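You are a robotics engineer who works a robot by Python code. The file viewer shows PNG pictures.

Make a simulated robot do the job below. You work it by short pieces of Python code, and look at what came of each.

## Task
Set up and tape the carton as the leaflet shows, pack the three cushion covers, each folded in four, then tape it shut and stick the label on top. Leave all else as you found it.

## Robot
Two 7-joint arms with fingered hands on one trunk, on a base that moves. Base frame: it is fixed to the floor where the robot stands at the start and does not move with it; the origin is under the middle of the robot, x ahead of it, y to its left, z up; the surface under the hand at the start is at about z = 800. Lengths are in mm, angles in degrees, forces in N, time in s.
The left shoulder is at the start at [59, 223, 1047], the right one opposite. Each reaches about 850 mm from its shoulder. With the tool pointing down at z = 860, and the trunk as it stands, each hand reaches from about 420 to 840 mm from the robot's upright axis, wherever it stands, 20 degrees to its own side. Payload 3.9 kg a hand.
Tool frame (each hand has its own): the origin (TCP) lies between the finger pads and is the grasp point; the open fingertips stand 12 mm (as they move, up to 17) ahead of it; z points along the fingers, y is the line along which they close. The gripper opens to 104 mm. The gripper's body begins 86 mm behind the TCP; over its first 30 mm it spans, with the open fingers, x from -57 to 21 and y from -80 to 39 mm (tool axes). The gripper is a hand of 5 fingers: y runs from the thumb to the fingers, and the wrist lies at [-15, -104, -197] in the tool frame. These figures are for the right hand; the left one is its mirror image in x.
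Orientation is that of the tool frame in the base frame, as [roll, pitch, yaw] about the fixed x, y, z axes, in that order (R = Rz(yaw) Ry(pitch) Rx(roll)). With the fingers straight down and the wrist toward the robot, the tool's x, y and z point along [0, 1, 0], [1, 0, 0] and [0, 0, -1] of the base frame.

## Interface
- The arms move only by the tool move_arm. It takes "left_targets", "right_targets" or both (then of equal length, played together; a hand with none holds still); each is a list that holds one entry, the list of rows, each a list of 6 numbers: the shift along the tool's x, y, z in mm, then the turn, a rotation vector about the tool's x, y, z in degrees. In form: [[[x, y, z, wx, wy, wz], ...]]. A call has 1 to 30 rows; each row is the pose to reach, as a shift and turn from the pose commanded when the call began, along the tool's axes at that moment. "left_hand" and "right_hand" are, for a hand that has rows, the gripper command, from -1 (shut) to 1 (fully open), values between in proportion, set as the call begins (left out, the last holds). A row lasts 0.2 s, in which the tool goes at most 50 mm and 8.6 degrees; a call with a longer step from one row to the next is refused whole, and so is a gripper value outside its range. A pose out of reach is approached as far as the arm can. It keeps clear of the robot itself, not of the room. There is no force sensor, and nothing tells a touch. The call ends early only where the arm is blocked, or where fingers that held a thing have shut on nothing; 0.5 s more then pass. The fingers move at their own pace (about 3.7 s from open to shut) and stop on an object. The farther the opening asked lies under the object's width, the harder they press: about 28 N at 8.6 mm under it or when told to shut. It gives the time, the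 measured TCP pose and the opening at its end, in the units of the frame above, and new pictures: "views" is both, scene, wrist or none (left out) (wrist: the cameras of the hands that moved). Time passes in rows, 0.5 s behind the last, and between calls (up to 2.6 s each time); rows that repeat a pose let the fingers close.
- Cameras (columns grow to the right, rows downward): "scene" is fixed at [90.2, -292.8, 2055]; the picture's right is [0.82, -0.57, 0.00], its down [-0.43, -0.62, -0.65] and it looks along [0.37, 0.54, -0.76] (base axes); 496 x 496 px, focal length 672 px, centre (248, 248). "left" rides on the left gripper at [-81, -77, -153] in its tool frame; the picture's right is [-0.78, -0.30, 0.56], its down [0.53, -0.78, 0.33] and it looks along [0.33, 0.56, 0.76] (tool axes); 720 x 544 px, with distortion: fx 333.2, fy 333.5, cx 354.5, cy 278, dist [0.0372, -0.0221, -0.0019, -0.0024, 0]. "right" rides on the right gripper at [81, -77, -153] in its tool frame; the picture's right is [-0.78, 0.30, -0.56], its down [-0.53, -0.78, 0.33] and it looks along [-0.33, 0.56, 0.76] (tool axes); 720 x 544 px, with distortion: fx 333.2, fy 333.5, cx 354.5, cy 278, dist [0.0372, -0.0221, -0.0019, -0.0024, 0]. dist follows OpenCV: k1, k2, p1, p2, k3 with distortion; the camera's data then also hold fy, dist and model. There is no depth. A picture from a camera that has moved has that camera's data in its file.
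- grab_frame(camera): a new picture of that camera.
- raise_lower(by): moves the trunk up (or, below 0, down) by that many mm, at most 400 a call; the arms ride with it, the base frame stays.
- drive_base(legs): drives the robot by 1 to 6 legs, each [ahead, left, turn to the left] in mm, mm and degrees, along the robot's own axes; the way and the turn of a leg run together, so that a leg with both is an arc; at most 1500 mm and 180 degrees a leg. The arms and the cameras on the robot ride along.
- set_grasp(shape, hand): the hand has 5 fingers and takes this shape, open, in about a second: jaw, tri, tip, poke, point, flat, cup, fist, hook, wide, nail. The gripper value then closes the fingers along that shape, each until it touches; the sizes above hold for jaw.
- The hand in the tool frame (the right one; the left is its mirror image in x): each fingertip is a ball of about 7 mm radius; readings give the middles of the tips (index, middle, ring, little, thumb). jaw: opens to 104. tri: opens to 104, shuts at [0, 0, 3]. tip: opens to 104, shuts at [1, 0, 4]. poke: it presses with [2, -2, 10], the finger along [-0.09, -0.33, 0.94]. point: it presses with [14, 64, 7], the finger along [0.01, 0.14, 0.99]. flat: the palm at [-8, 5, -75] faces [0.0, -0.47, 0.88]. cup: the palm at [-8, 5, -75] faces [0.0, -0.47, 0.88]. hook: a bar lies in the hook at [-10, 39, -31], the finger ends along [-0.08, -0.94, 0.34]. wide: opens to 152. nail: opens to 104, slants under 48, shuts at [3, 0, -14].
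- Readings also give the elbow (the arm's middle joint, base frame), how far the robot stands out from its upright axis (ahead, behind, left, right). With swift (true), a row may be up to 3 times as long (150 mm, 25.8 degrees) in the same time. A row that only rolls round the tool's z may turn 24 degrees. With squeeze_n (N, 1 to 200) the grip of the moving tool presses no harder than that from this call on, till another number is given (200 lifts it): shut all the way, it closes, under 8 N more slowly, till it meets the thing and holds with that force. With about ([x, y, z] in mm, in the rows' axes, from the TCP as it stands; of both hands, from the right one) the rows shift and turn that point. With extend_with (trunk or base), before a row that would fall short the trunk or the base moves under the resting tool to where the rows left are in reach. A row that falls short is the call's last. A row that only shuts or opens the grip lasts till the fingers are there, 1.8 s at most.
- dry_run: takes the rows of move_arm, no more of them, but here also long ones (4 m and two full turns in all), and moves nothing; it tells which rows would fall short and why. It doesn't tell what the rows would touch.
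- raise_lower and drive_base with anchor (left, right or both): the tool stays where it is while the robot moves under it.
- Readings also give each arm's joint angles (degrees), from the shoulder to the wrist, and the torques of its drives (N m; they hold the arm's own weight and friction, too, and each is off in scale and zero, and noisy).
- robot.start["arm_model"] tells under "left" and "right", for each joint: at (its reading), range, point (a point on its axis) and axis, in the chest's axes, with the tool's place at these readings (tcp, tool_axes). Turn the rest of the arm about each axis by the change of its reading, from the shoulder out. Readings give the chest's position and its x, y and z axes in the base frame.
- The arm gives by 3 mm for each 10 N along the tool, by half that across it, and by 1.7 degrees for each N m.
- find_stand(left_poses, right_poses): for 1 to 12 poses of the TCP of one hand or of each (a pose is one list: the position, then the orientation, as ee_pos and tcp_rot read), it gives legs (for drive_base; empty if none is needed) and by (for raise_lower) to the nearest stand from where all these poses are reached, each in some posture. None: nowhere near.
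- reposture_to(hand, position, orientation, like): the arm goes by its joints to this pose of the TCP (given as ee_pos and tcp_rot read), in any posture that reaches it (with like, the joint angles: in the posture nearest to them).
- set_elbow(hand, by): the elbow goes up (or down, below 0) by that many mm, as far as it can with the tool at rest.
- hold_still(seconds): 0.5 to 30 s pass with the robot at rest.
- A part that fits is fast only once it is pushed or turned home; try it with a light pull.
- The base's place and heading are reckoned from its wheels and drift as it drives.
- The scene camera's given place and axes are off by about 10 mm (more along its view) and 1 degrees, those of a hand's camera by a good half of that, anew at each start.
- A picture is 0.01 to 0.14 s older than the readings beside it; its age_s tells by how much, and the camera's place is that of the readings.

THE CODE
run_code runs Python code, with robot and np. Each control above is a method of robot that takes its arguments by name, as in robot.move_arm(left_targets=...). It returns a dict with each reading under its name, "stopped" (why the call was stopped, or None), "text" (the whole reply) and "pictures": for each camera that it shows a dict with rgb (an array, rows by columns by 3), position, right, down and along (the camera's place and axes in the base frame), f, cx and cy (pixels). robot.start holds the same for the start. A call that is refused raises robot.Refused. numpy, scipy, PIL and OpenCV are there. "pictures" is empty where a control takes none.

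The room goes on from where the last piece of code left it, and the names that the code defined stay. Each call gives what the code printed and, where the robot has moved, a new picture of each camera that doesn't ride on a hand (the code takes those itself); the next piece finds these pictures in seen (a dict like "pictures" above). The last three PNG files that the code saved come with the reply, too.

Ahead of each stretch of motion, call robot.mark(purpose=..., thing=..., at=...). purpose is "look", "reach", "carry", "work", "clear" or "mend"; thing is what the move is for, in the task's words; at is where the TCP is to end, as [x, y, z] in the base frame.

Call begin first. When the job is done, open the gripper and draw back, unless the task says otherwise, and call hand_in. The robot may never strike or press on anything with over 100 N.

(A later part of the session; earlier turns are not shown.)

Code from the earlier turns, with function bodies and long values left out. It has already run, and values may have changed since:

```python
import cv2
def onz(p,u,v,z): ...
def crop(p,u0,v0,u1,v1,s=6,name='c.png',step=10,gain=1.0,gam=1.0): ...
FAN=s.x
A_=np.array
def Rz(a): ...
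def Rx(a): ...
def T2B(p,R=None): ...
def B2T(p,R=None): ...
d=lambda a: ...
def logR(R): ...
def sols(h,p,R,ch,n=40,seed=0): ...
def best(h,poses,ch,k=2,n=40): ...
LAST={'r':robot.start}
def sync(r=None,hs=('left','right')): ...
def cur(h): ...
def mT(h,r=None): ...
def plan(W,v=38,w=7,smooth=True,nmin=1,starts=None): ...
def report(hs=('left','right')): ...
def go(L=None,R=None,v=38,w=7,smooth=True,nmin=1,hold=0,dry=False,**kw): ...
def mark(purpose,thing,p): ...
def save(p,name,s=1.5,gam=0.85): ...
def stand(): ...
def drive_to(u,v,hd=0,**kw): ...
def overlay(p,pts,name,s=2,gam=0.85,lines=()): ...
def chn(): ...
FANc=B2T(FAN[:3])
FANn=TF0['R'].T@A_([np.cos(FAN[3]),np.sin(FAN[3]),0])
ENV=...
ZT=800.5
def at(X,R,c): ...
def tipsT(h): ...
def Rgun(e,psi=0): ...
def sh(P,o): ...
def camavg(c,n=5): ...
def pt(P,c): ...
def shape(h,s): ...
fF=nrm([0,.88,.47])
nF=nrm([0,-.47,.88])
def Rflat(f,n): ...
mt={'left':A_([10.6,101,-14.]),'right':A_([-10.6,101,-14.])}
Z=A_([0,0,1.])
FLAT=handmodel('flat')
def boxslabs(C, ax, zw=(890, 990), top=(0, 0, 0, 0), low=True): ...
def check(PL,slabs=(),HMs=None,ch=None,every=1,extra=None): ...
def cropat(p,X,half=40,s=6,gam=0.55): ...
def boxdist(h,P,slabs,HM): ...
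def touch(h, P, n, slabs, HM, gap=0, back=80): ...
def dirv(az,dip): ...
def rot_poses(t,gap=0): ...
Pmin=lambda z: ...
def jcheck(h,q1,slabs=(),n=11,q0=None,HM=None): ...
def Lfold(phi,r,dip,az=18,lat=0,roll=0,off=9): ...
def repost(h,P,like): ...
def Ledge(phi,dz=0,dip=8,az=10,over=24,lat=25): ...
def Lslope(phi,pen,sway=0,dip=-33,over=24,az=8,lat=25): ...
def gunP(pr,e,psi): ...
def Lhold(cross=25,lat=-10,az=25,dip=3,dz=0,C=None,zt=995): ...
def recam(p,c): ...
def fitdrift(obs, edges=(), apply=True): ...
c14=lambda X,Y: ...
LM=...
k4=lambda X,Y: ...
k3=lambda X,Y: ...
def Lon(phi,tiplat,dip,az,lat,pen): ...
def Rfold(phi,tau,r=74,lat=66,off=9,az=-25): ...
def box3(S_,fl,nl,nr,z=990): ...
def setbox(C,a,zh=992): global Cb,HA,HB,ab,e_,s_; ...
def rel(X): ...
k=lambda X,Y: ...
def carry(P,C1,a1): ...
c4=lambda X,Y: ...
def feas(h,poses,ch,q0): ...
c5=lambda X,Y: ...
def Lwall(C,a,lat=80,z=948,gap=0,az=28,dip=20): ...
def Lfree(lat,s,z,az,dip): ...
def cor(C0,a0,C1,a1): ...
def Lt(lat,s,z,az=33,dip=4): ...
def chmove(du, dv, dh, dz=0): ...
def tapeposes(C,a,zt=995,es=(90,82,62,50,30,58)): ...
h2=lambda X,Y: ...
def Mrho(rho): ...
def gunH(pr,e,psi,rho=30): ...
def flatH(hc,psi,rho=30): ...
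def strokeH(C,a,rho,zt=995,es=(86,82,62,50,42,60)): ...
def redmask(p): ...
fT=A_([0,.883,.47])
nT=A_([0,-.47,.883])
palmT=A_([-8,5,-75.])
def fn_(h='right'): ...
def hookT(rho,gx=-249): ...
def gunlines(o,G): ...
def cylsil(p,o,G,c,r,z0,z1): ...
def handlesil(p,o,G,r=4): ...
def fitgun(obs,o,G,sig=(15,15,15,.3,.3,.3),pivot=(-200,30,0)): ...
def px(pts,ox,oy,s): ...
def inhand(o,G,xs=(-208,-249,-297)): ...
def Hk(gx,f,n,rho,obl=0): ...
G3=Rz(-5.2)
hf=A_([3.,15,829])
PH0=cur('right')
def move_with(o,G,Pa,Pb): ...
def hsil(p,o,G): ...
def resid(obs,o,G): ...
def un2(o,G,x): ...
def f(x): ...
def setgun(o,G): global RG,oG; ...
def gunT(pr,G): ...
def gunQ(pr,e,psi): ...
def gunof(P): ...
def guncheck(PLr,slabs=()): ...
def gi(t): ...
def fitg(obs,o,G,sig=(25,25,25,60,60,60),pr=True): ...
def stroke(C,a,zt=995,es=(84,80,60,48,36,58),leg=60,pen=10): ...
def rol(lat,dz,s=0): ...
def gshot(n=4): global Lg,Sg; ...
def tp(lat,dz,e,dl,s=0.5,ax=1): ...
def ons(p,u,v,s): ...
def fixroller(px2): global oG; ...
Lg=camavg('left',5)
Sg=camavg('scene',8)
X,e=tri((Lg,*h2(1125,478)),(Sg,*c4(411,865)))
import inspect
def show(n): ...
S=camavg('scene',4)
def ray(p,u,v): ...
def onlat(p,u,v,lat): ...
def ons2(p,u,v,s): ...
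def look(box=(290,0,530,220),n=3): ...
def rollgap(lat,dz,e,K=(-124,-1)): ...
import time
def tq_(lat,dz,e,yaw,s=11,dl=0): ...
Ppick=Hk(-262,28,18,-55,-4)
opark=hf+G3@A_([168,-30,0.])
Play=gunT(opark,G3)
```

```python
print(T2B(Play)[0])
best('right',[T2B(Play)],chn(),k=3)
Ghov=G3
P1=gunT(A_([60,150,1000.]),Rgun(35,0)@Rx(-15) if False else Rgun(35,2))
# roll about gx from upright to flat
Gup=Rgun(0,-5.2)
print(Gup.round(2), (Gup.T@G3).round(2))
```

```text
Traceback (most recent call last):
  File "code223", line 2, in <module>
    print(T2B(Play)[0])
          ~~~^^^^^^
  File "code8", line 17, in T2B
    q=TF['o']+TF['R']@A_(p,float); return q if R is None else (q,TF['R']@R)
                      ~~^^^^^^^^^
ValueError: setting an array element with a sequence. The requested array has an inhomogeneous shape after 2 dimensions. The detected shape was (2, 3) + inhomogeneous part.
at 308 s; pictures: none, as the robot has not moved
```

```python
best('right',[T2B(*Play)],chn(),k=3)
def groll(e,psi,roll):
    G=Rgun(e,psi); return G@cv2.Rodrigues(np.radians(roll)*A_([1.,0,0]))[0]
print(np.abs(groll(0,-5.2,-90)-G3).max())
Wg=[gunT(A_([-10,170,985.]),groll(50,2,-15)),gunT(A_([40,60,950.]),groll(25,-2,-50)),gunT(A_([130,-18,895.]),groll(5,-5,-82)),gunT(opark+A_([0,0,45]),G3)]
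print([w[0].round() for w in Wg])
PL=plan({'right':Wg},v=38,w=7)
slb=boxslabs(A_([174,238,0.]),6.4) if False else ()
check(PL); guncheck(PL['right']); go(R=Wg+[Play],dry=True)
for P_ in PL['right']: 
    o,G=gunof(P_); print(o.round(), (o+G@A_([-105,57,0])).round(), P_[0].round())
```

```text
-- 0 24
right [-109.  -16.  770.] err 0.0 marg 25 q [ 57.  31. -88. 114.  54. -88.  12.] elb [ -59. -281. 1017.] wr [-100.   19.  991.]
-- 0 18
right [-109.  -16.  770.] err 0.0 marg 21 q [  81.   27. -115.  114.   65.  -68.   24.] elb [ -13. -244. 1116.] wr [-100.   19.  991.]
-- 0 16
right [-109.  -16.  770.] err 0.0 marg 16 q [  82.   26. -118.  114. -114.   66. -155.] elb [ -11. -239. 1124.] wr [-100.   19.  991.]
2.220446049250313e-16
[array([-210.,  217., 1180.]), array([-232.,   99., 1020.]), array([-150.,    4.,  860.]), array([-109.,  -16.,  815.])]
right n 17 ikerr 0 marg 1 q [ 111.    9. -143.  118.   83.  -39.   34.] {'table': (62, 'fing', 16)}
gun {'table': (46, 16), 'disp': (48, 16), 'left': (56, 0)}
19 rows: every row is in reach
right fingertips at the last pose, as now bent (base frame): [[214.0, -4.0, 814.0], [231.0, -4.0, 819.0], [248.0, -3.0, 819.0], [265.0, 4.0, 801.0], [166.0, 28.0, 774.0]]
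[  4. 224. 968.] [   1.  226. 1087.] [-149.  273. 1201.]
[ -7. 203. 976.] [ -19.  210. 1094.] [-179.  250. 1195.]
[-12. 179. 983.] [ -34.  191. 1099.] [-205.  226. 1185.]
[ -3. 155. 987.] [ -35.  173. 1101.] [-214.  202. 1171.]
[  7. 135. 986.] [ -35.  159. 1096.] [-220.  181. 1149.]
[ 17. 118. 981.] [ -35.  147. 1085.] [-225.  162. 1123.]
[ 25. 102. 973.] [ -36.  136. 1071.] [-228.  143. 1093.]
[ 32.  86. 963.] [ -37.  124. 1053.] [-230.  124. 1062.]
[ 38.  67. 953.] [ -38.  111. 1033.] [-232.  105. 1029.]
[ 46.  45. 944.] [ -36.   96. 1014.] [-229.   85.  999.]
[ 59.  26. 935.] [-28.  82. 995.] [-219.   66.  969.]
[ 76.  11. 926.] [-15.  71. 974.] [-204.   48.  940.]
[ 95.  -2. 916.] [  1.  61. 953.] [-186.   31.  911.]
[114. -12. 905.] [ 17.  53. 931.] [-167.   16.  883.]
[134. -19. 893.] [ 35.  46. 908.] [-146.    1.  855.]
[156. -27. 880.] [ 56.  39. 885.] [-122.  -11.  828.]
[168. -30. 874.] [ 68.  36. 874.] [-109.  -16.  815.]
at 308 s; pictures: scene
```

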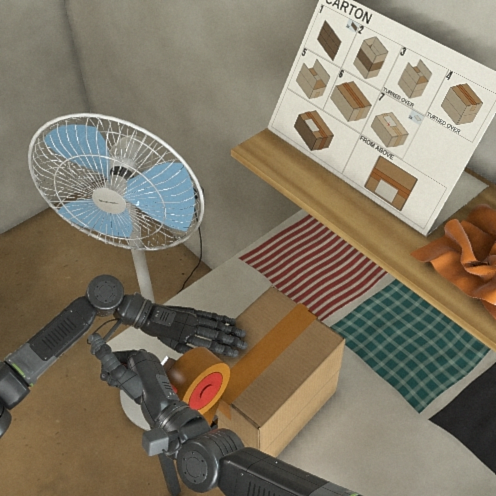

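```python
Wg[-1]=gunT(opark+A_([0,0,50]),G3)
mark('carry','tape gun',Play[0])
r=go(R=Wg,v=40,w=7.5)
Rg_=camavg('right',3); gshot(4)
o,G=gunof(mT('right'))
overlay(Lg,{},'l.png',1.6,lines=gunlines(o,G))
overlay(Rg_,{},'r.png',1.6,lines=gunlines(o,G))
overlay(Sg,{},'s.png',2,lines=gunlines(o,G))
```

```text
R p [-108.8  -15.8  820.3] dp [ 0.3  0.3 -0.2] dr [-0.  -0.1  0. ] w 7.4 q [  99.   22. -127.  119.   76.  -58.   29.] tq [13.2  0.   7.4  0.7 -0.3  0.  -0.1]
model roller [ -18. -263.  879.]
at 313 s; pictures: scene, l.png, r.png, s.png
```

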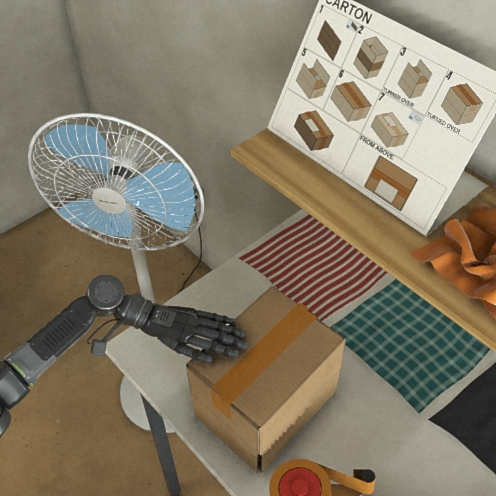

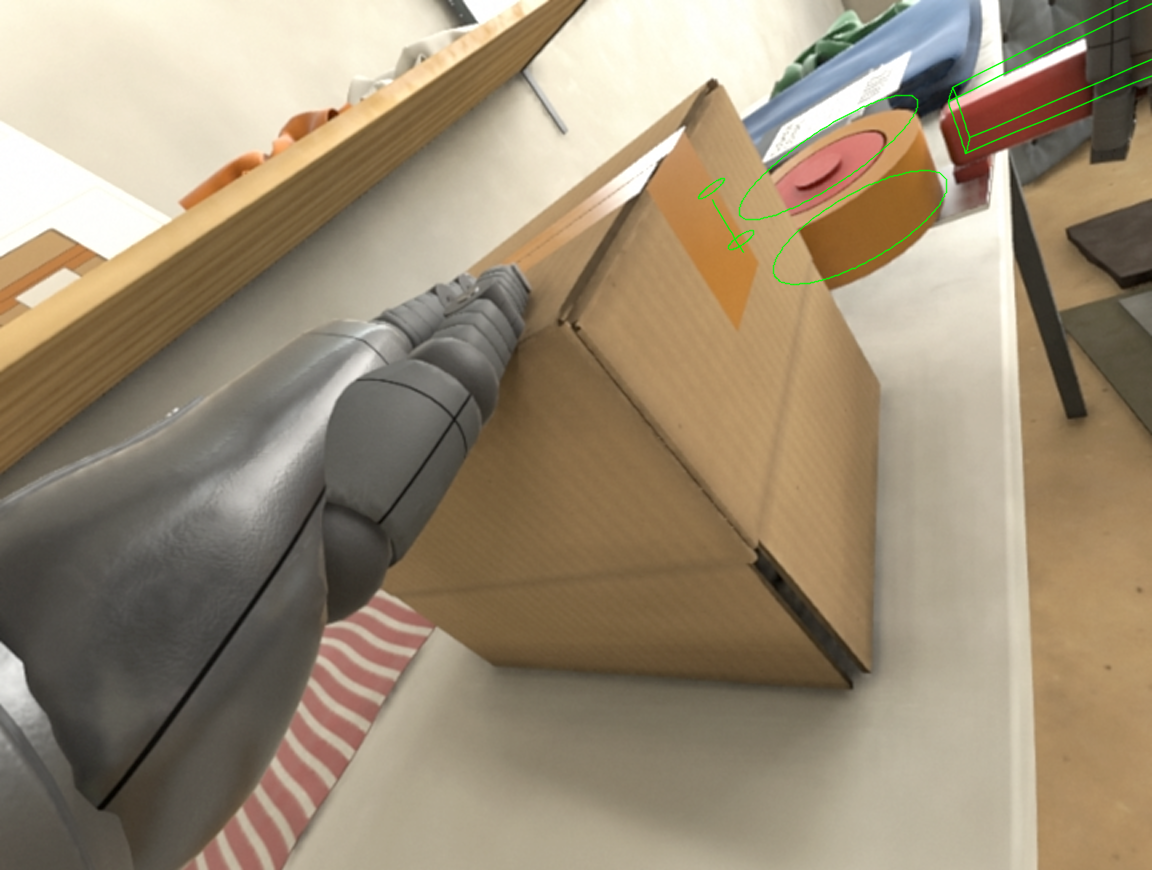

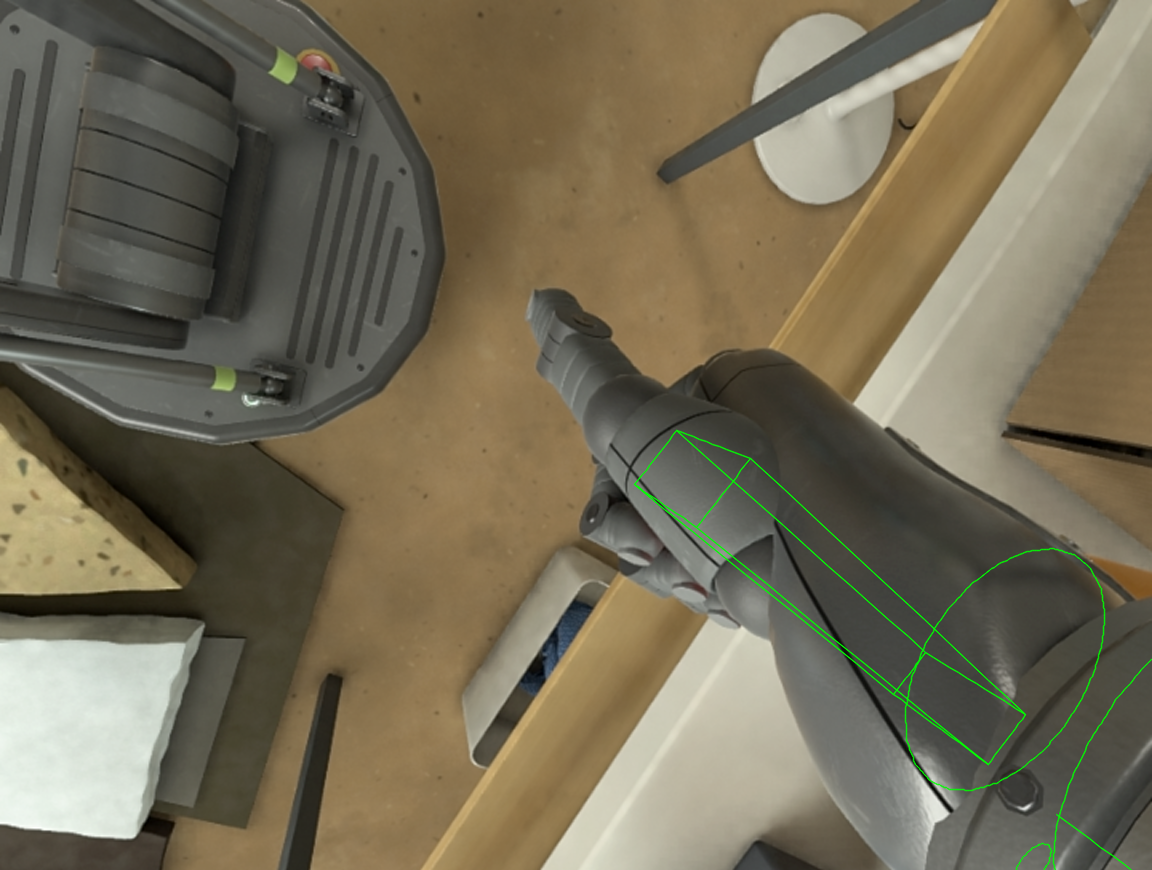

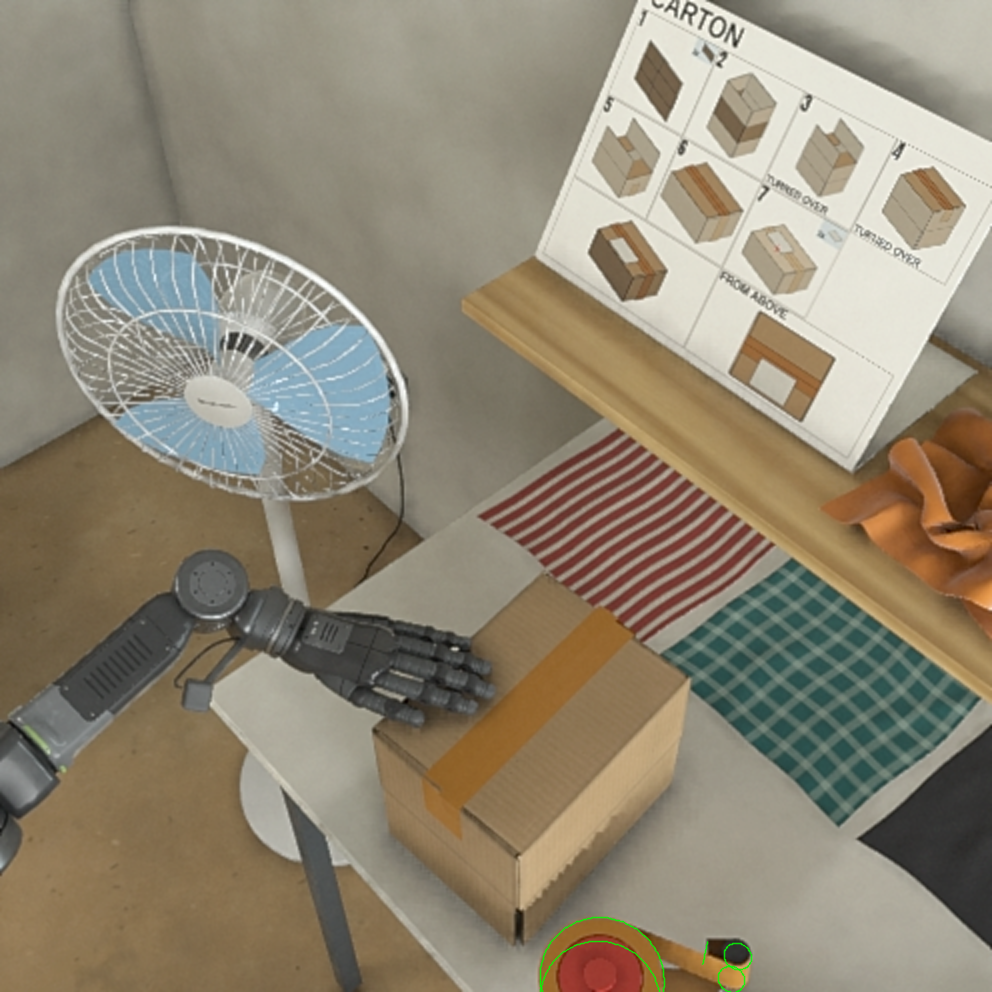

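```python
Pl=gunT(opark+A_([0,0,9]),G3)
mark('carry','tape gun',Pl[0])
r=go(R=[Pl],v=14)
gshot(3); crop(Lg,440,0,720,240,4,'c.png',20,gam=0.8)
```

```text
R p [-109.5  -15.1  779.2] dp [-0.3  0.9 -0.3] dr [-0.  -0.1 -0.1] w 7.4 q [  91.   22. -127.  115.   70.  -58.   29.] tq [13.3 -0.3  6.7  0.4 -0.3 -0.1  0.1]
model roller [ -19. -263.  838.]
at 314 s; pictures: scene, c.png
```

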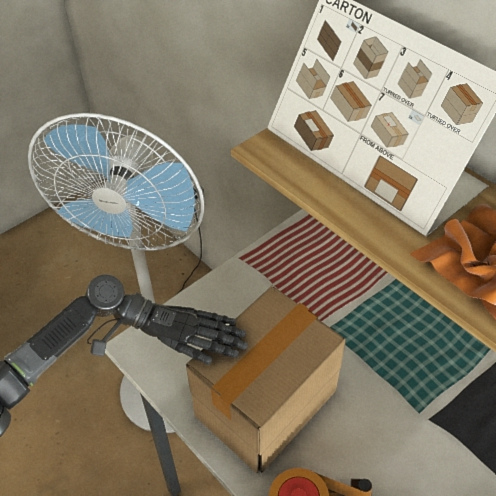

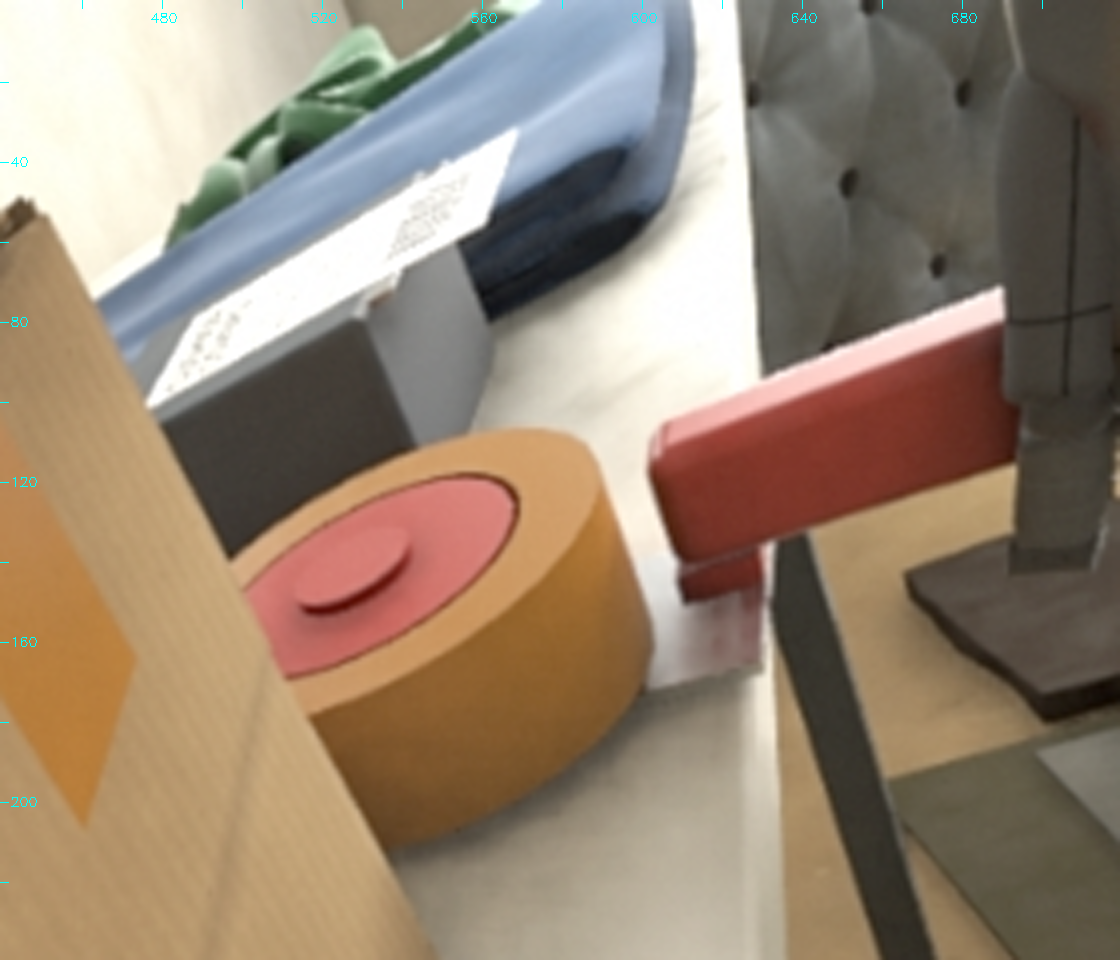

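```python
ch0=chn(); (su,sv),hd0=stand(); print(su,sv,hd0)
def chat(u,v,hd,dz=0): return chmove(u-su,v-sv,hd-hd0,dz)
print(B2T(chat(-400,250,10)[0]) if isinstance(chat(-400,250,10),tuple) else type(chat(-400,250,10)))
print(FLAT.shape if hasattr(FLAT,'shape') else type(FLAT)); print(np.round(FLAT,0))
print(fF,nF,mt)
```

```text
-424.1 -4.0 18.3
<class 'list'>
<class 'tuple'>
Traceback (most recent call last):
  File "code227", line 5, in <module>
    print(FLAT.shape if hasattr(FLAT,'shape') else type(FLAT)); print(np.round(FLAT,0))
                                                                      ~~~~~~~~^^^^^^^^
ValueError: setting an array element with a sequence. The requested array has an inhomogeneous shape after 2 dimensions. The detected shape was (3, 49) + inhomogeneous part.
at 314 s; pictures: none, as the robot has not moved
```

```python
print(np.round(FLAT[0]).tolist(),FLAT[1],FLAT[2][:60]); print(fF,nF,mt)
X=FLAT[0]; print('n of surface',np.round((X-A_([-8,5,-75]))@nF+FLAT[1],1))
print(ch0)
```

```text
Traceback (most recent call last):
  File "code228", line 2, in <module>
    print(np.round(FLAT[0]).tolist(),FLAT[1],FLAT[2][:60]); print(fF,nF,mt)
          ~~~~~~~~^^^^^^^^^
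TypeError: ufunc 'rint' not supported for the input types, and the inputs could not be safely coerced to any supported types according to the casting rule ''safe''
at 314 s; pictures: none, as the robot has not moved
```

```python
for i in range(3): print(type(FLAT[i]), np.shape(FLAT[i]))
print(FLAT[0]); print(np.round(FLAT[1]).tolist()); print(FLAT[2]); print(fF,nF,mt); print(ch0)
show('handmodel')
```

```text
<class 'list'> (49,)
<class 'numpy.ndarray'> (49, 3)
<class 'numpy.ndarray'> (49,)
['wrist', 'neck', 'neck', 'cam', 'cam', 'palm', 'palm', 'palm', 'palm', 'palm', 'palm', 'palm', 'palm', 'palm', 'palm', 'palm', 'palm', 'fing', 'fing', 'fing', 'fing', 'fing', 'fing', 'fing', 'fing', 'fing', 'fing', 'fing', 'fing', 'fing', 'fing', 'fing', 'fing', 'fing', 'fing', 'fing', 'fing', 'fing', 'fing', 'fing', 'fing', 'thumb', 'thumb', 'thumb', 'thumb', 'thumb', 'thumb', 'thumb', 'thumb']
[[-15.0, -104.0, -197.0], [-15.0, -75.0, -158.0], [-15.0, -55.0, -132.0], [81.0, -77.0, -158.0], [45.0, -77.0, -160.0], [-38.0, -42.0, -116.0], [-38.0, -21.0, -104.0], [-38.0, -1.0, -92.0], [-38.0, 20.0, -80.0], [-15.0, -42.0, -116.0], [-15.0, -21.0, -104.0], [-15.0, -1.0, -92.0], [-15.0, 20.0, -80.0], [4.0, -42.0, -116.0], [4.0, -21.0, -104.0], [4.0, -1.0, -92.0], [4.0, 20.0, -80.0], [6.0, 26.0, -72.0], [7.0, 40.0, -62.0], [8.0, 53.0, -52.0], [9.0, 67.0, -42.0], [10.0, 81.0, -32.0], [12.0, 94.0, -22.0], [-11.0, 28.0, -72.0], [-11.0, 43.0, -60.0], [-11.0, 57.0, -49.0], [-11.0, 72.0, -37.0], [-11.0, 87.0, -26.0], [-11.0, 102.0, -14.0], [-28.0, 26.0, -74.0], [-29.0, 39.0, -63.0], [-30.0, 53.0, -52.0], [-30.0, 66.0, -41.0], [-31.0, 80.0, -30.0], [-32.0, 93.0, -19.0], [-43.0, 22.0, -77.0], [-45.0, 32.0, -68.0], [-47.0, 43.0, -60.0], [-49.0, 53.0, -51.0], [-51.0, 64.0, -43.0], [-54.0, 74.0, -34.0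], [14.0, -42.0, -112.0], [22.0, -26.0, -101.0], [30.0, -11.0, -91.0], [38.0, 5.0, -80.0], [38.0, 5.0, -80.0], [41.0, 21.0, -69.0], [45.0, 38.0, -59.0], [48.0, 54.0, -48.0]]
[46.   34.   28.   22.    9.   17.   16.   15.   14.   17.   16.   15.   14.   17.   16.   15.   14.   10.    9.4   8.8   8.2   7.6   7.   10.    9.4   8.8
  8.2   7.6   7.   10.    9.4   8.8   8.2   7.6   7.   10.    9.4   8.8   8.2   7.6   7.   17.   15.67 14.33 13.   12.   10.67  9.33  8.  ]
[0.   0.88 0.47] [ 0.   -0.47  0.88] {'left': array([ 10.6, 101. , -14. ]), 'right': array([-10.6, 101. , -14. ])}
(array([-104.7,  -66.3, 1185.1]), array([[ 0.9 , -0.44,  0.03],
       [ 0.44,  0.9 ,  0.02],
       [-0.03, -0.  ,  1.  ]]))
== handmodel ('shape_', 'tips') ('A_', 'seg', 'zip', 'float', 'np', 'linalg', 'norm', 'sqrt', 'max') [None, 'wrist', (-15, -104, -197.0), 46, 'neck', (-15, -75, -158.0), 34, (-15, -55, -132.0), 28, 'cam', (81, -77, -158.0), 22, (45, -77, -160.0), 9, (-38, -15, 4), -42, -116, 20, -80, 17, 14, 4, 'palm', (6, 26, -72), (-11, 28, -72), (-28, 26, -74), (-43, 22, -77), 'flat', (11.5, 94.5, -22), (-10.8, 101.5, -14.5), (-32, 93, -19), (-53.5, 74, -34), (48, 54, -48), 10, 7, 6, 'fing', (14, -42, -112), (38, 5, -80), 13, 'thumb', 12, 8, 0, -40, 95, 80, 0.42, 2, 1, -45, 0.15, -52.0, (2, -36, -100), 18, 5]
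at 314 s; pictures: none, as the robot has not moved
```

```python
TIPC={'right':A_([-21.2,90.7,-22.4]),'left':A_([21.2,90.7,-22.4])}
def clampP(h,X,a,dip,gap,half=93,toe=8):
    # X: point on clamp axis (box centre plane); a: heading of the box's long axis
    e=d(a); s=d(a+90); sg=1 if h=='left' else -1
    n0=-sg*s; f0=e*np.cos(np.radians(dip))-Z*np.sin(np.radians(dip))
    t=np.radians(toe); f=f0*np.cos(t)+n0*np.sin(t); n=n0*np.cos(t)-f0*np.sin(t)
    R=Rflat(f,n)
    return at(A_(X,float)+sg*s*(half+7+gap),R,TIPC[h])
P_=clampP('left',[0,0,0],0,0,0); print(P_[1].round(2),P_[0].round(), P_[1]@fF, P_[1]@nF)
def flip_path(C0,a0,C1,a1,H0,H1,loc,dip0,n=6,clear=14):
    # quarter turn, top toward the robot. box half sizes: H0 = vertical half at start, H1 = horizontal half at start; loc=(lat,dz) of grip from box centre at start
    out=[]
    for k in range(n+1):
        t=k/n; th=np.radians(90*t); a=a0+(a1-a0)*t; C=A_(C0,float)*(1-t)+A_(C1,float)*t
        zc=ZT+H0*np.cos(th)+H1*np.sin(th)+clear
        l=loc[0]*np.cos(th)-loc[1]*np.sin(th); dz=loc[0]*np.sin(th)+loc[1]*np.cos(th)
        out.append((A_([C[0],C[1],zc])+d(a)*l+Z*dz,a,dip0-90*t))
    return out
C0=(174,238); C1=(150,345); C2=(138,452)
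F1_=flip_path(C0,6.4,C1,5,97,121,(0,24),84)
F2_=flip_path(C1,5,C2,3,121,97,(-22,0),88)
def seqs(h):
    return [T2B(*clampP(h,X,a,dp_,-5)) for X,a,dp_ in F1_[::2]+F2_[::2]]
import io,contextlib
def bestm(h,poses,ch,n=14):
    bm=-99;bq=None
    for m_,q in sols(h,poses[0][0],poses[0][1],ch,n)[:4] if False else []: pass
    buf=io.StringIO()
    with contextlib.redirect_stdout(buf): best(h,poses,ch,k=1,n=n)
    t=buf.getvalue().split('\n')[0].split()
    return (t[1],t[2]) if len(t)>2 else None
t0=time.time()
for st_ in [(-400,250,10,0),(-450,250,10,0),(-400,330,5,0),(-450,330,5,0),(-450,330,5,-80),(-400,330,5,60),(-500,330,5,0)]:
    ch=chat(*st_); print(st_,bestm('left',seqs('left'),ch),bestm('right',seqs('right'),ch),round(time.time()-t0))
```

```text
[[ 0.    0.94  0.34]
 [ 0.    0.34 -0.94]
 [-1.    0.    0.  ]] [-77.  48.  21.] [ 0.99 -0.14  0.  ] [-0.14 -0.99  0.  ]
(-400, 250, 10, 0) ('0', '14') ('0', '10') 1
(-450, 250, 10, 0) ('0', '16') ('0', '14') 3
(-400, 330, 5, 0) ('0', '14') ('0', '15') 5
(-450, 330, 5, 0) ('0', '12') ('0', '19') 6
(-450, 330, 5, -80) ('0', '12') ('0', '13') 7
(-400, 330, 5, 60) ('0', '14') ('0', '18') 9
(-500, 330, 5, 0) None None 9
at 314 s; pictures: none, as the robot has not moved
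```

```python
Pl=gunT(opark+A_([0,0,6]),G3)
mark('clear','tape gun',Pl[0])
r=go(R=[Pl],v=4,hold=8,rh=1)
print(tipsT('right').round(), LAST['r']['right_fingertips'])
gshot(3); crop(Lg,440,0,720,240,4,'c.png',20,gam=0.8)
Rg_=camavg('right',3); save(Rg_,'r.png',1.5)
```

```text
R p [-109.2  -14.7  776.9] dp [-0.   1.3  0.4] dr [ 0.2 -0.2  0.1] w 40.0 q [  91.   22. -127.  115.   70.  -58.   29.] tq [11.7  0.2  4.9  0.8 -0.1 -0.  -0.1]
[[-115.   21.  769.]
 [ -98.   20.  763.]
 [ -80.   19.  772.]
 [ -63.   19.  790.]
 [-157.   49.  781.]] [[7.3, 33.1, -15.6], [-10.4, 36.6, -9.8], [-27.9, 31.1, -15.9], [-46.3, 21.2, -29.8], [49.3, 47.2, -42.2]]
model roller [ -19. -262.  837.]
at 316 s; pictures: scene, c.png, r.png
```

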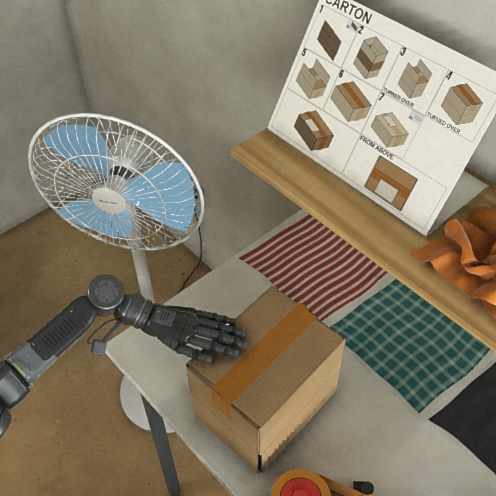

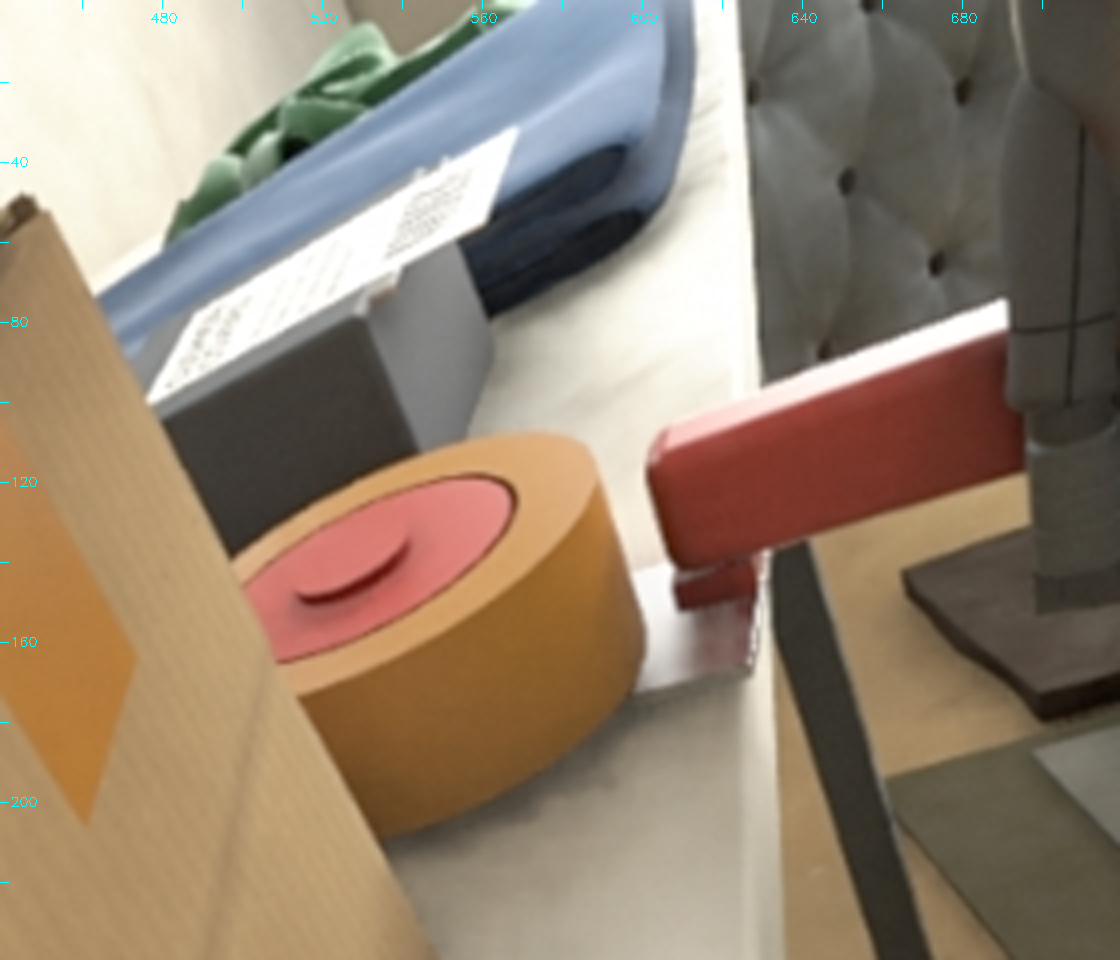

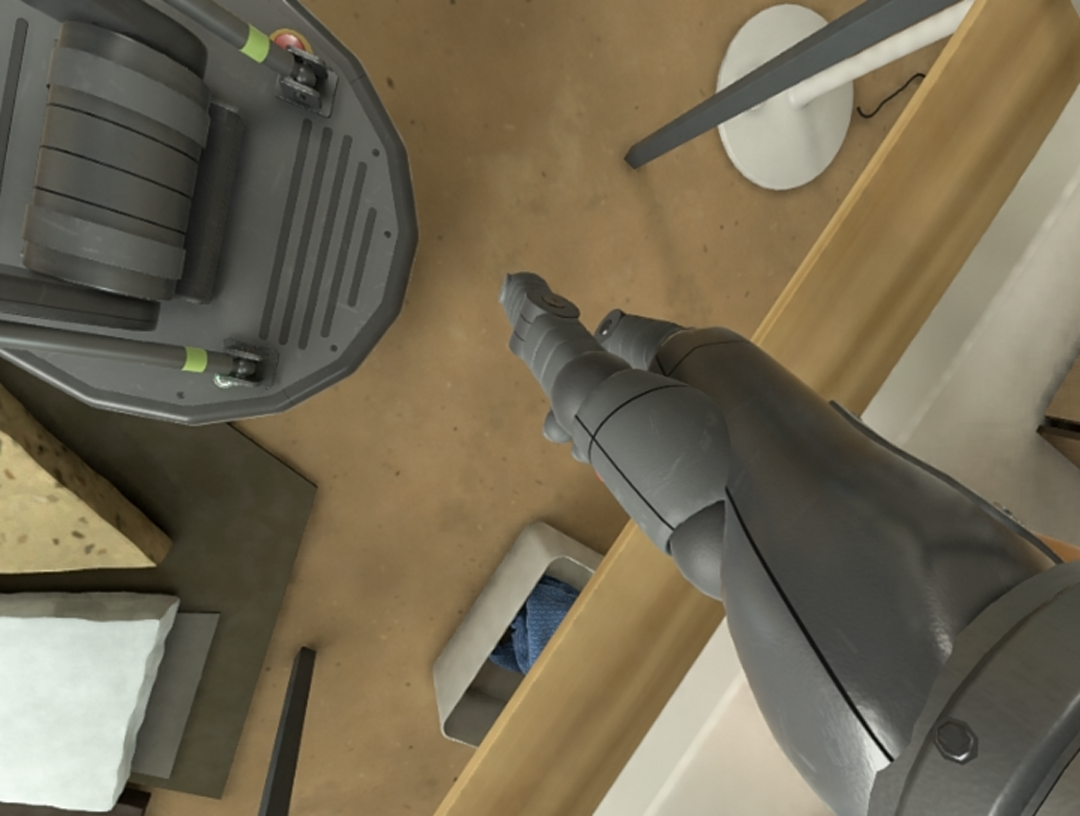

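```python
def ride(P,A,B):
    # pose P held while standing at A -> where it is when standing at B
    R=Rz(B[2]-A[2]); a=A_([A[0],A[1],0.]); b=A_([B[0],B[1],0.])
    return (b+R@(P[0]-a),R@P[1])
sync(hs=('left',))
ST1=(-440,290,8); (su,sv),hd0=stand(); ST0=(su,sv,hd0); ch0=chn()
X0,a0_,dp0=F1_[0]; X0=X0-Z*14
hovL=clampP('left',X0+Z*140-d(6.4)*20,6.4,55,30); hovR=clampP('right',X0+Z*140-d(6.4)*20,6.4,55,30)
hL=ride(hovL,ST1,ST0); hR=ride(hovR,ST1,ST0)
Pc=cur('right'); Lc_=cur('left')
WR=[sh(Pc,[-2,25,0]),sh(Pc,[-4,45,25]),sh(Pc,[-4,45,130])]
WL=[sh(Lc_,[0,0,15]),sh(Lc_,[0,0,40]),sh(Lc_,[0,0,70])]
print(hL[0].round(),hR[0].round(),np.degrees(np.linalg.norm(logR(Pc[1].T@hR[1]))),np.degrees(np.linalg.norm(logR(Lc_[1].T@hL[1]))))
PL=plan({'left':WL+[hL],'right':WR+[hR]},v=40,w=7.5)
check(PL,slabs=boxslabs(A_([174,238,0.]),6.4,994) if False else ())
for i,(a,b) in enumerate(zip(PL['left'],PL['right'])):
    print(i,pt(a,TIPC['left']).round(),pt(a,A_([15,-104,-197.])).round(),pt(b,TIPC['right']).round(),pt(b,A_([-15,-104,-197.])).round())
go(L=WL+[hL],R=WR+[hR],dry=True)
```

```text
[ 122.  116. 1137.] [ 167.  -33. 1137.] 154.19519228757966 143.12030018767507
left n 28 ikerr 0 marg 29 q [ 80.  23. -59.  95.  68. -72. 143.] {}
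right n 28 ikerr 0 marg 23 q [103.  64. -90.  97. 107. -54. 112.] {'table': (55, 'fing', 0)}
hands 192 16
0 [ 150.  293. 1005.] [   6.  503. 1067.] [-86.  89. 741.] [-101.   38.  997.]
1 [ 150.  293. 1034.] [   6.  503. 1096.] [-89. 114. 764.] [-104.   64. 1021.]
2 [ 150.  293. 1048.] [   6.  503. 1110.] [-89. 114. 803.] [-104.   64. 1059.]
3 [ 150.  293. 1057.] [   6.  503. 1119.] [-89. 114. 842.] [-104.   64. 1098.]
4 [ 150.  293. 1069.] [   6.  503. 1131.] [-89. 114. 880.] [-103.   64. 1136.]
5 [ 152.  292. 1086.] [   5.  499. 1147.] [-83. 113. 919.] [ -96.   61. 1175.]
6 [ 158.  288. 1103.] [   5.  492. 1163.] [-67. 109. 957.] [ -79.   53. 1212.]
7 [ 166.  284. 1117.] [   3.  480. 1177.] [-44. 103. 991.] [ -52.   39. 1244.]
8 [ 174.  281. 1125.] [   0.  468. 1185.] [ -21.   96. 1013.] [ -27.   24. 1265.]
9 [ 180.  279. 1130.] [  -2.  456. 1192.] [  -0.   88. 1029.] [  -5.    9. 1278.]
10 [ 185.  277. 1132.] [  -5.  445. 1196.] [  20.   80. 1042.] [  15.   -8. 1288.]
11 [ 190.  276. 1132.] [  -8.  433. 1200.] [  38.   71. 1051.] [  33.  -25. 1295.]
12 [ 193.  275. 1130.] [ -11.  422. 1204.] [  55.   61. 1058.] [  49.  -42. 1299.]
13 [ 195.  274. 1127.] [ -13.  411. 1207.] [  71.   51. 1064.] [  62.  -59. 1301.]
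14 [ 196.  272. 1124.] [ -16.  399. 1211.] [  86.   41. 1068.] [  73.  -76. 1302.]
15 [ 195.  271. 1120.] [ -19.  388. 1214.] [ 100.   30. 1071.] [  83.  -93. 1302.]
16 [ 194.  268. 1115.] [ -21.  376. 1217.] [ 112.   20. 1074.] [  90. -109. 1300.]
17 [ 192.  265. 1109.] [ -23.  364. 1221.] [ 124.    9. 1075.] [  95. -125. 1298.]
18 [ 189.  261. 1104.] [ -25.  351. 1224.] [ 134.   -2. 1075.] [  99. -139. 1295.]
19 [ 185.  256. 1098.] [ -27.  339. 1228.] [ 144.  -12. 1075.] [ 102. -153. 1292.]
20 [ 180.  250. 1092.] [ -28.  326. 1232.] [ 153.  -22. 1075.] [ 103. -165. 1288.]
21 [ 174.  243. 1086.] [ -29.  312. 1237.] [ 161.  -32. 1074.] [ 104. -176. 1285.]
22 [ 167.  234. 1081.] [ -29.  298. 1241.] [ 169.  -41. 1072.] [ 104. -185. 1281.]
23 [ 160.  224. 1076.] [ -29.  284. 1246.] [ 177.  -50. 1070.] [ 103. -193. 1277.]
24 [ 153.  212. 1071.] [ -28.  269. 1251.] [ 185.  -58. 1068.] [ 103. -199. 1273.]
25 [ 145.  198. 1067.] [ -27.  253. 1256.] [ 194.  -66. 1066.] [ 104. -203. 1269.]
26 [ 137.  182. 1063.] [ -25.  236. 1261.] [ 203.  -72. 1063.] [ 105. -206. 1266.]
27 [ 133.  173. 1062.] [ -24.  228. 1264.] [ 208.  -76. 1062.] [ 107. -207. 1264.]
29 rows: every row is in reach
left fingertips at the last pose, as now bent (base frame): [[464.0, 208.0, 1069.0], [453.0, 200.0, 1048.0], [431.0, 196.0, 1041.0], [400.0, 184.0, 1050.0], [455.0, 210.0, 1119.0]]
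right fingertips at the last pose, as now bent (base frame): [[530.0, -24.0, 1121.0], [518.0, -25.0, 1106.0], [502.0, -36.0, 1102.0], [485.0, -54.0, 1103.0], [576.0, -36.0, 1140.0]]
at 316 s; pictures: scene
```

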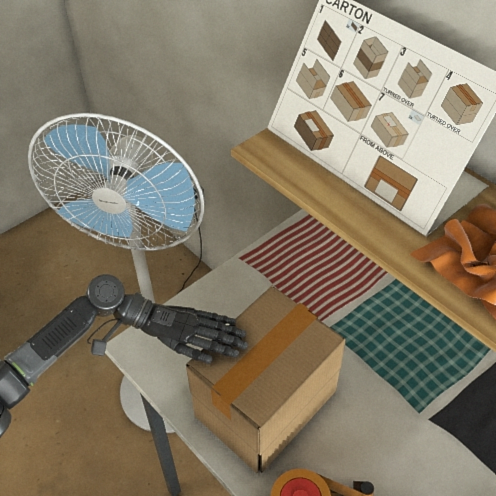

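```python
mark('clear','tape gun',hR[0])
r=go(L=WL+[hL],R=WR+[hR],v=42,w=8)
shape('right','flat')
mark('reach','carton',hovR[0])
drive_to(*ST1)
report(); gshot(3); Rg_=camavg('right',3)
save(Lg,'l.png',1.4); save(Rg_,'r.png',1.4); save(Sg,'s.png',2)
```

```text
L p [ 122.   112.4 1129.3] dp [ 0.2 -3.2 -7.8] dr [ 0.9  0.3 -0.3] w 0.0 q [ 84.  25. -66.  95.  71. -67. 145.] tq [17.   0.   7.8  0.4 -0.3  0.7 -0.2]
R p [ 166.   -34.  1136.6] dp [-0.5 -0.6 -0.5] dr [ 0.2 -0.1  0.2] w 40.0 q [ 119.   63. -112.   98.  117.  -46.  108.] tq [11.6 -3.4  8.1 -1.2  0.2  1.  -0.2]
right flat [[12.2, 94.9, -22.8], [-10.4, 101.8, -16.1], [-32.1, 94.9, -21.4], [-54.8, 72.6, -32.6], [41.4, 56.6, -47.1]] None
stand (array([-434. ,  288.1]), np.float64(8.0)) None
L p [ 123.1  302.8 1129.5] dp [0. 0. 0.] dr [0. 0. 0.] w 0.0 q [ 84.  25. -66.  95.  71. -67. 145.] tq [16.   0.3  7.2  1.1 -0.4  0.8 -0.1]
R p [ 139.4  150.1 1136.6] dp [0. 0. 0.] dr [0. 0. 0.] w 0.0 q [ 119.   63. -112.   98.  117.  -46.  108.] tq [10.9 -3.4  8.4 -1.8  0.2  1.1 -0.2]
model roller [-287. -113. 1014.]
at 326 s; pictures: scene, l.png, r.png, s.png
```

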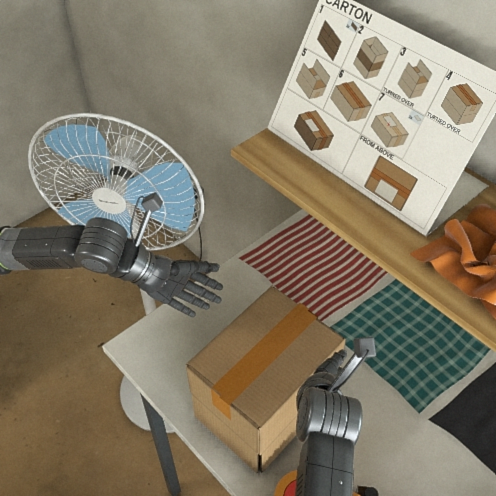

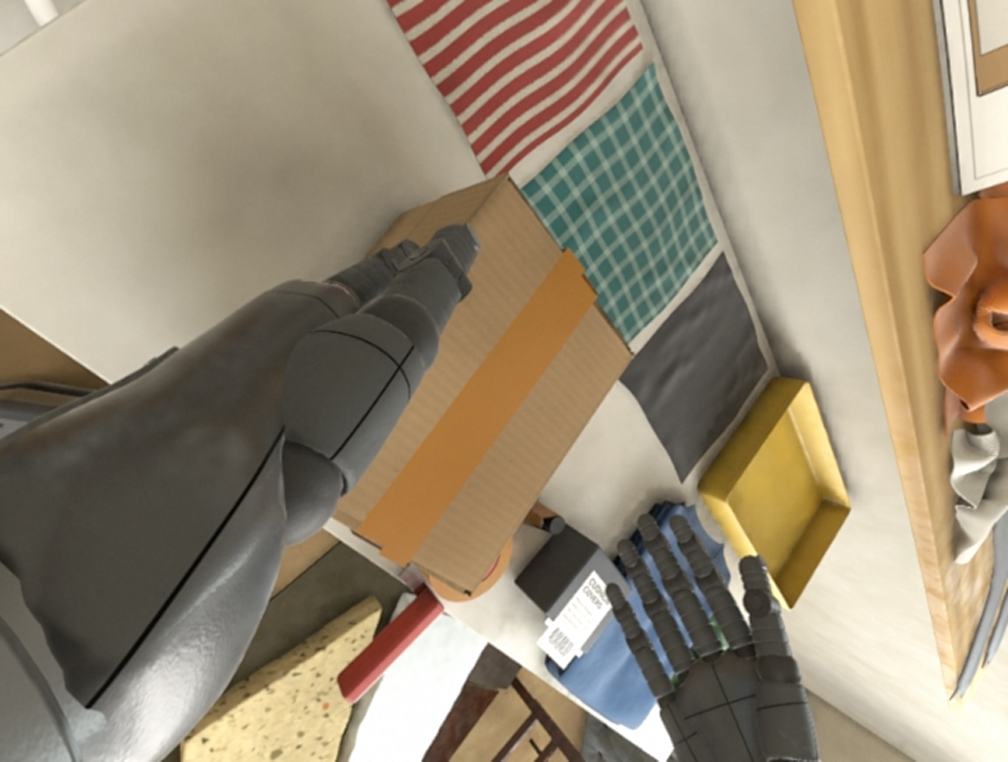

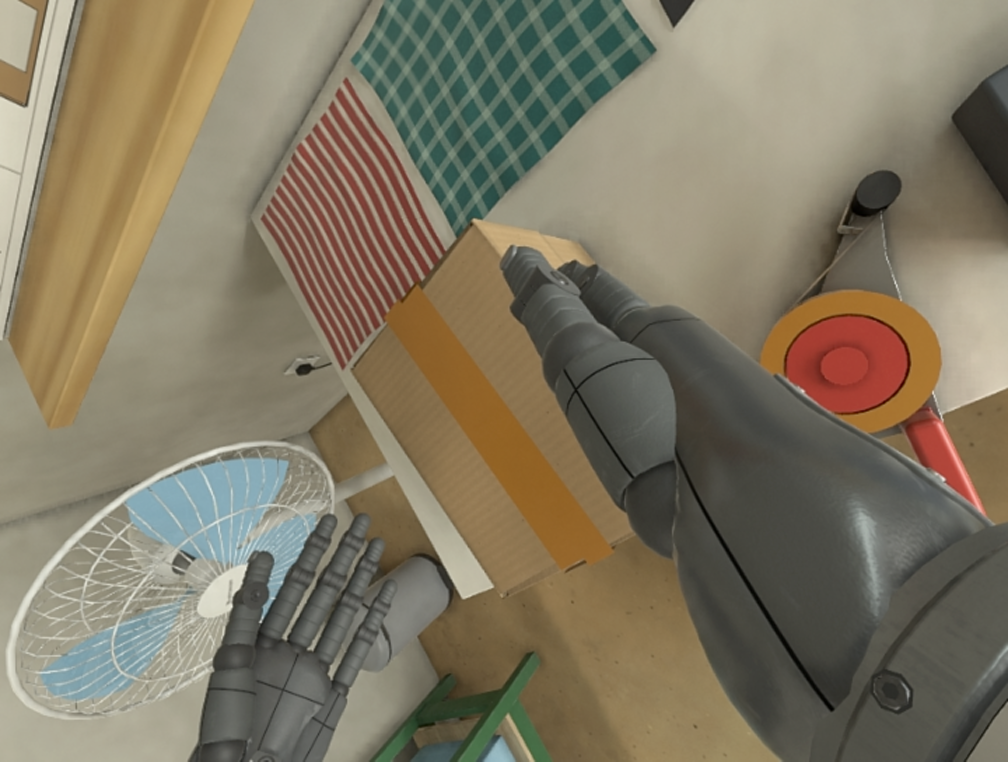

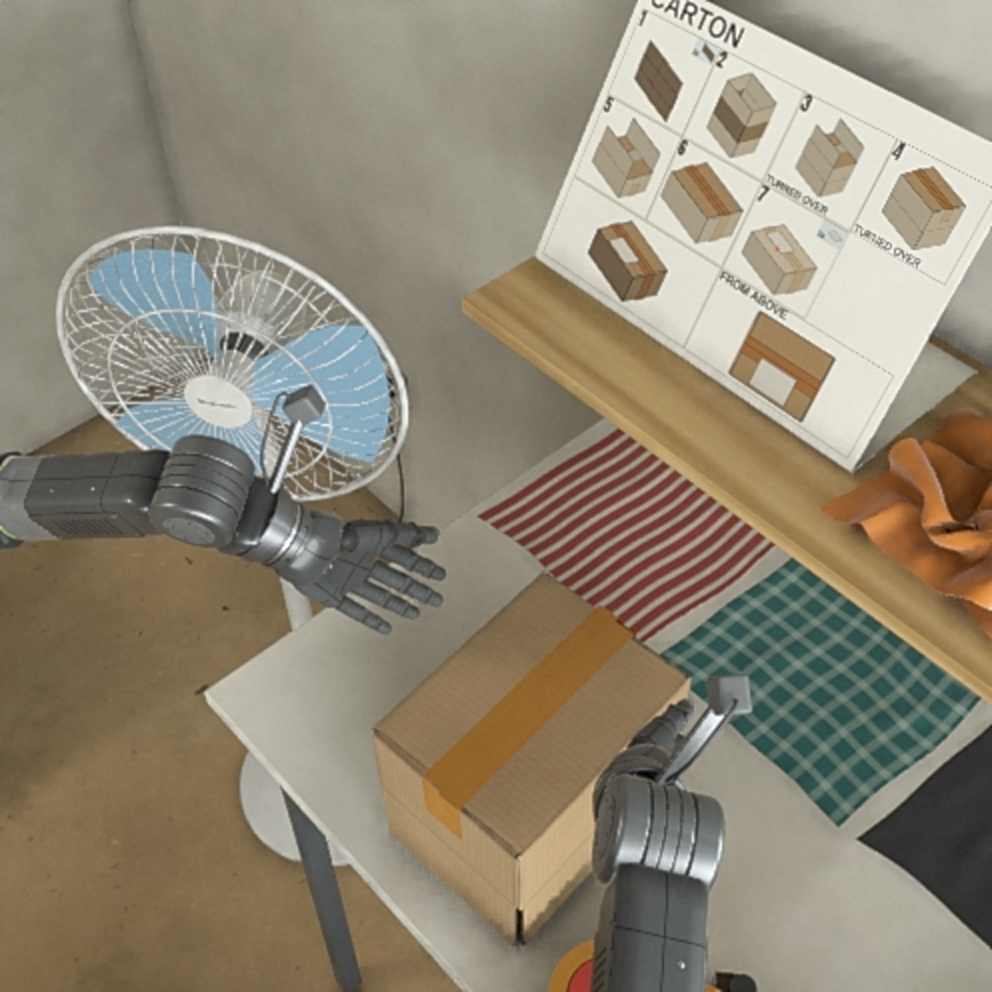

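```python
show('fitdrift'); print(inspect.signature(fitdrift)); print(LM)
cs_=[onz(Sg,u,v,994.5) for u,v in [(187,365),(259,428),(344.5,339),(272,285)]]
pts={i:c for i,c in enumerate(cs_)}; pts.update(LM if isinstance(LM,dict) else {})
overlay(Lg,pts,'l.png',2); overlay(Rg_,pts,'r.png',2)
```

```text
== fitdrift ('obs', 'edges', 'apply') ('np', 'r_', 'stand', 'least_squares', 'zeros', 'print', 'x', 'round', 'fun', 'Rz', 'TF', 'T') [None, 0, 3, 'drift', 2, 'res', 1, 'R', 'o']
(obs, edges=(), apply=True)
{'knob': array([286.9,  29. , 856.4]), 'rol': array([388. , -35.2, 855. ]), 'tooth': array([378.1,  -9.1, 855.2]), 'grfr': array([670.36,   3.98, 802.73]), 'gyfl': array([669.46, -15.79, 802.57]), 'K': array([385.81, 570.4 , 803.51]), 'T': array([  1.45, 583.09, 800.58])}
at 326 s; pictures: l.png, r.png
```

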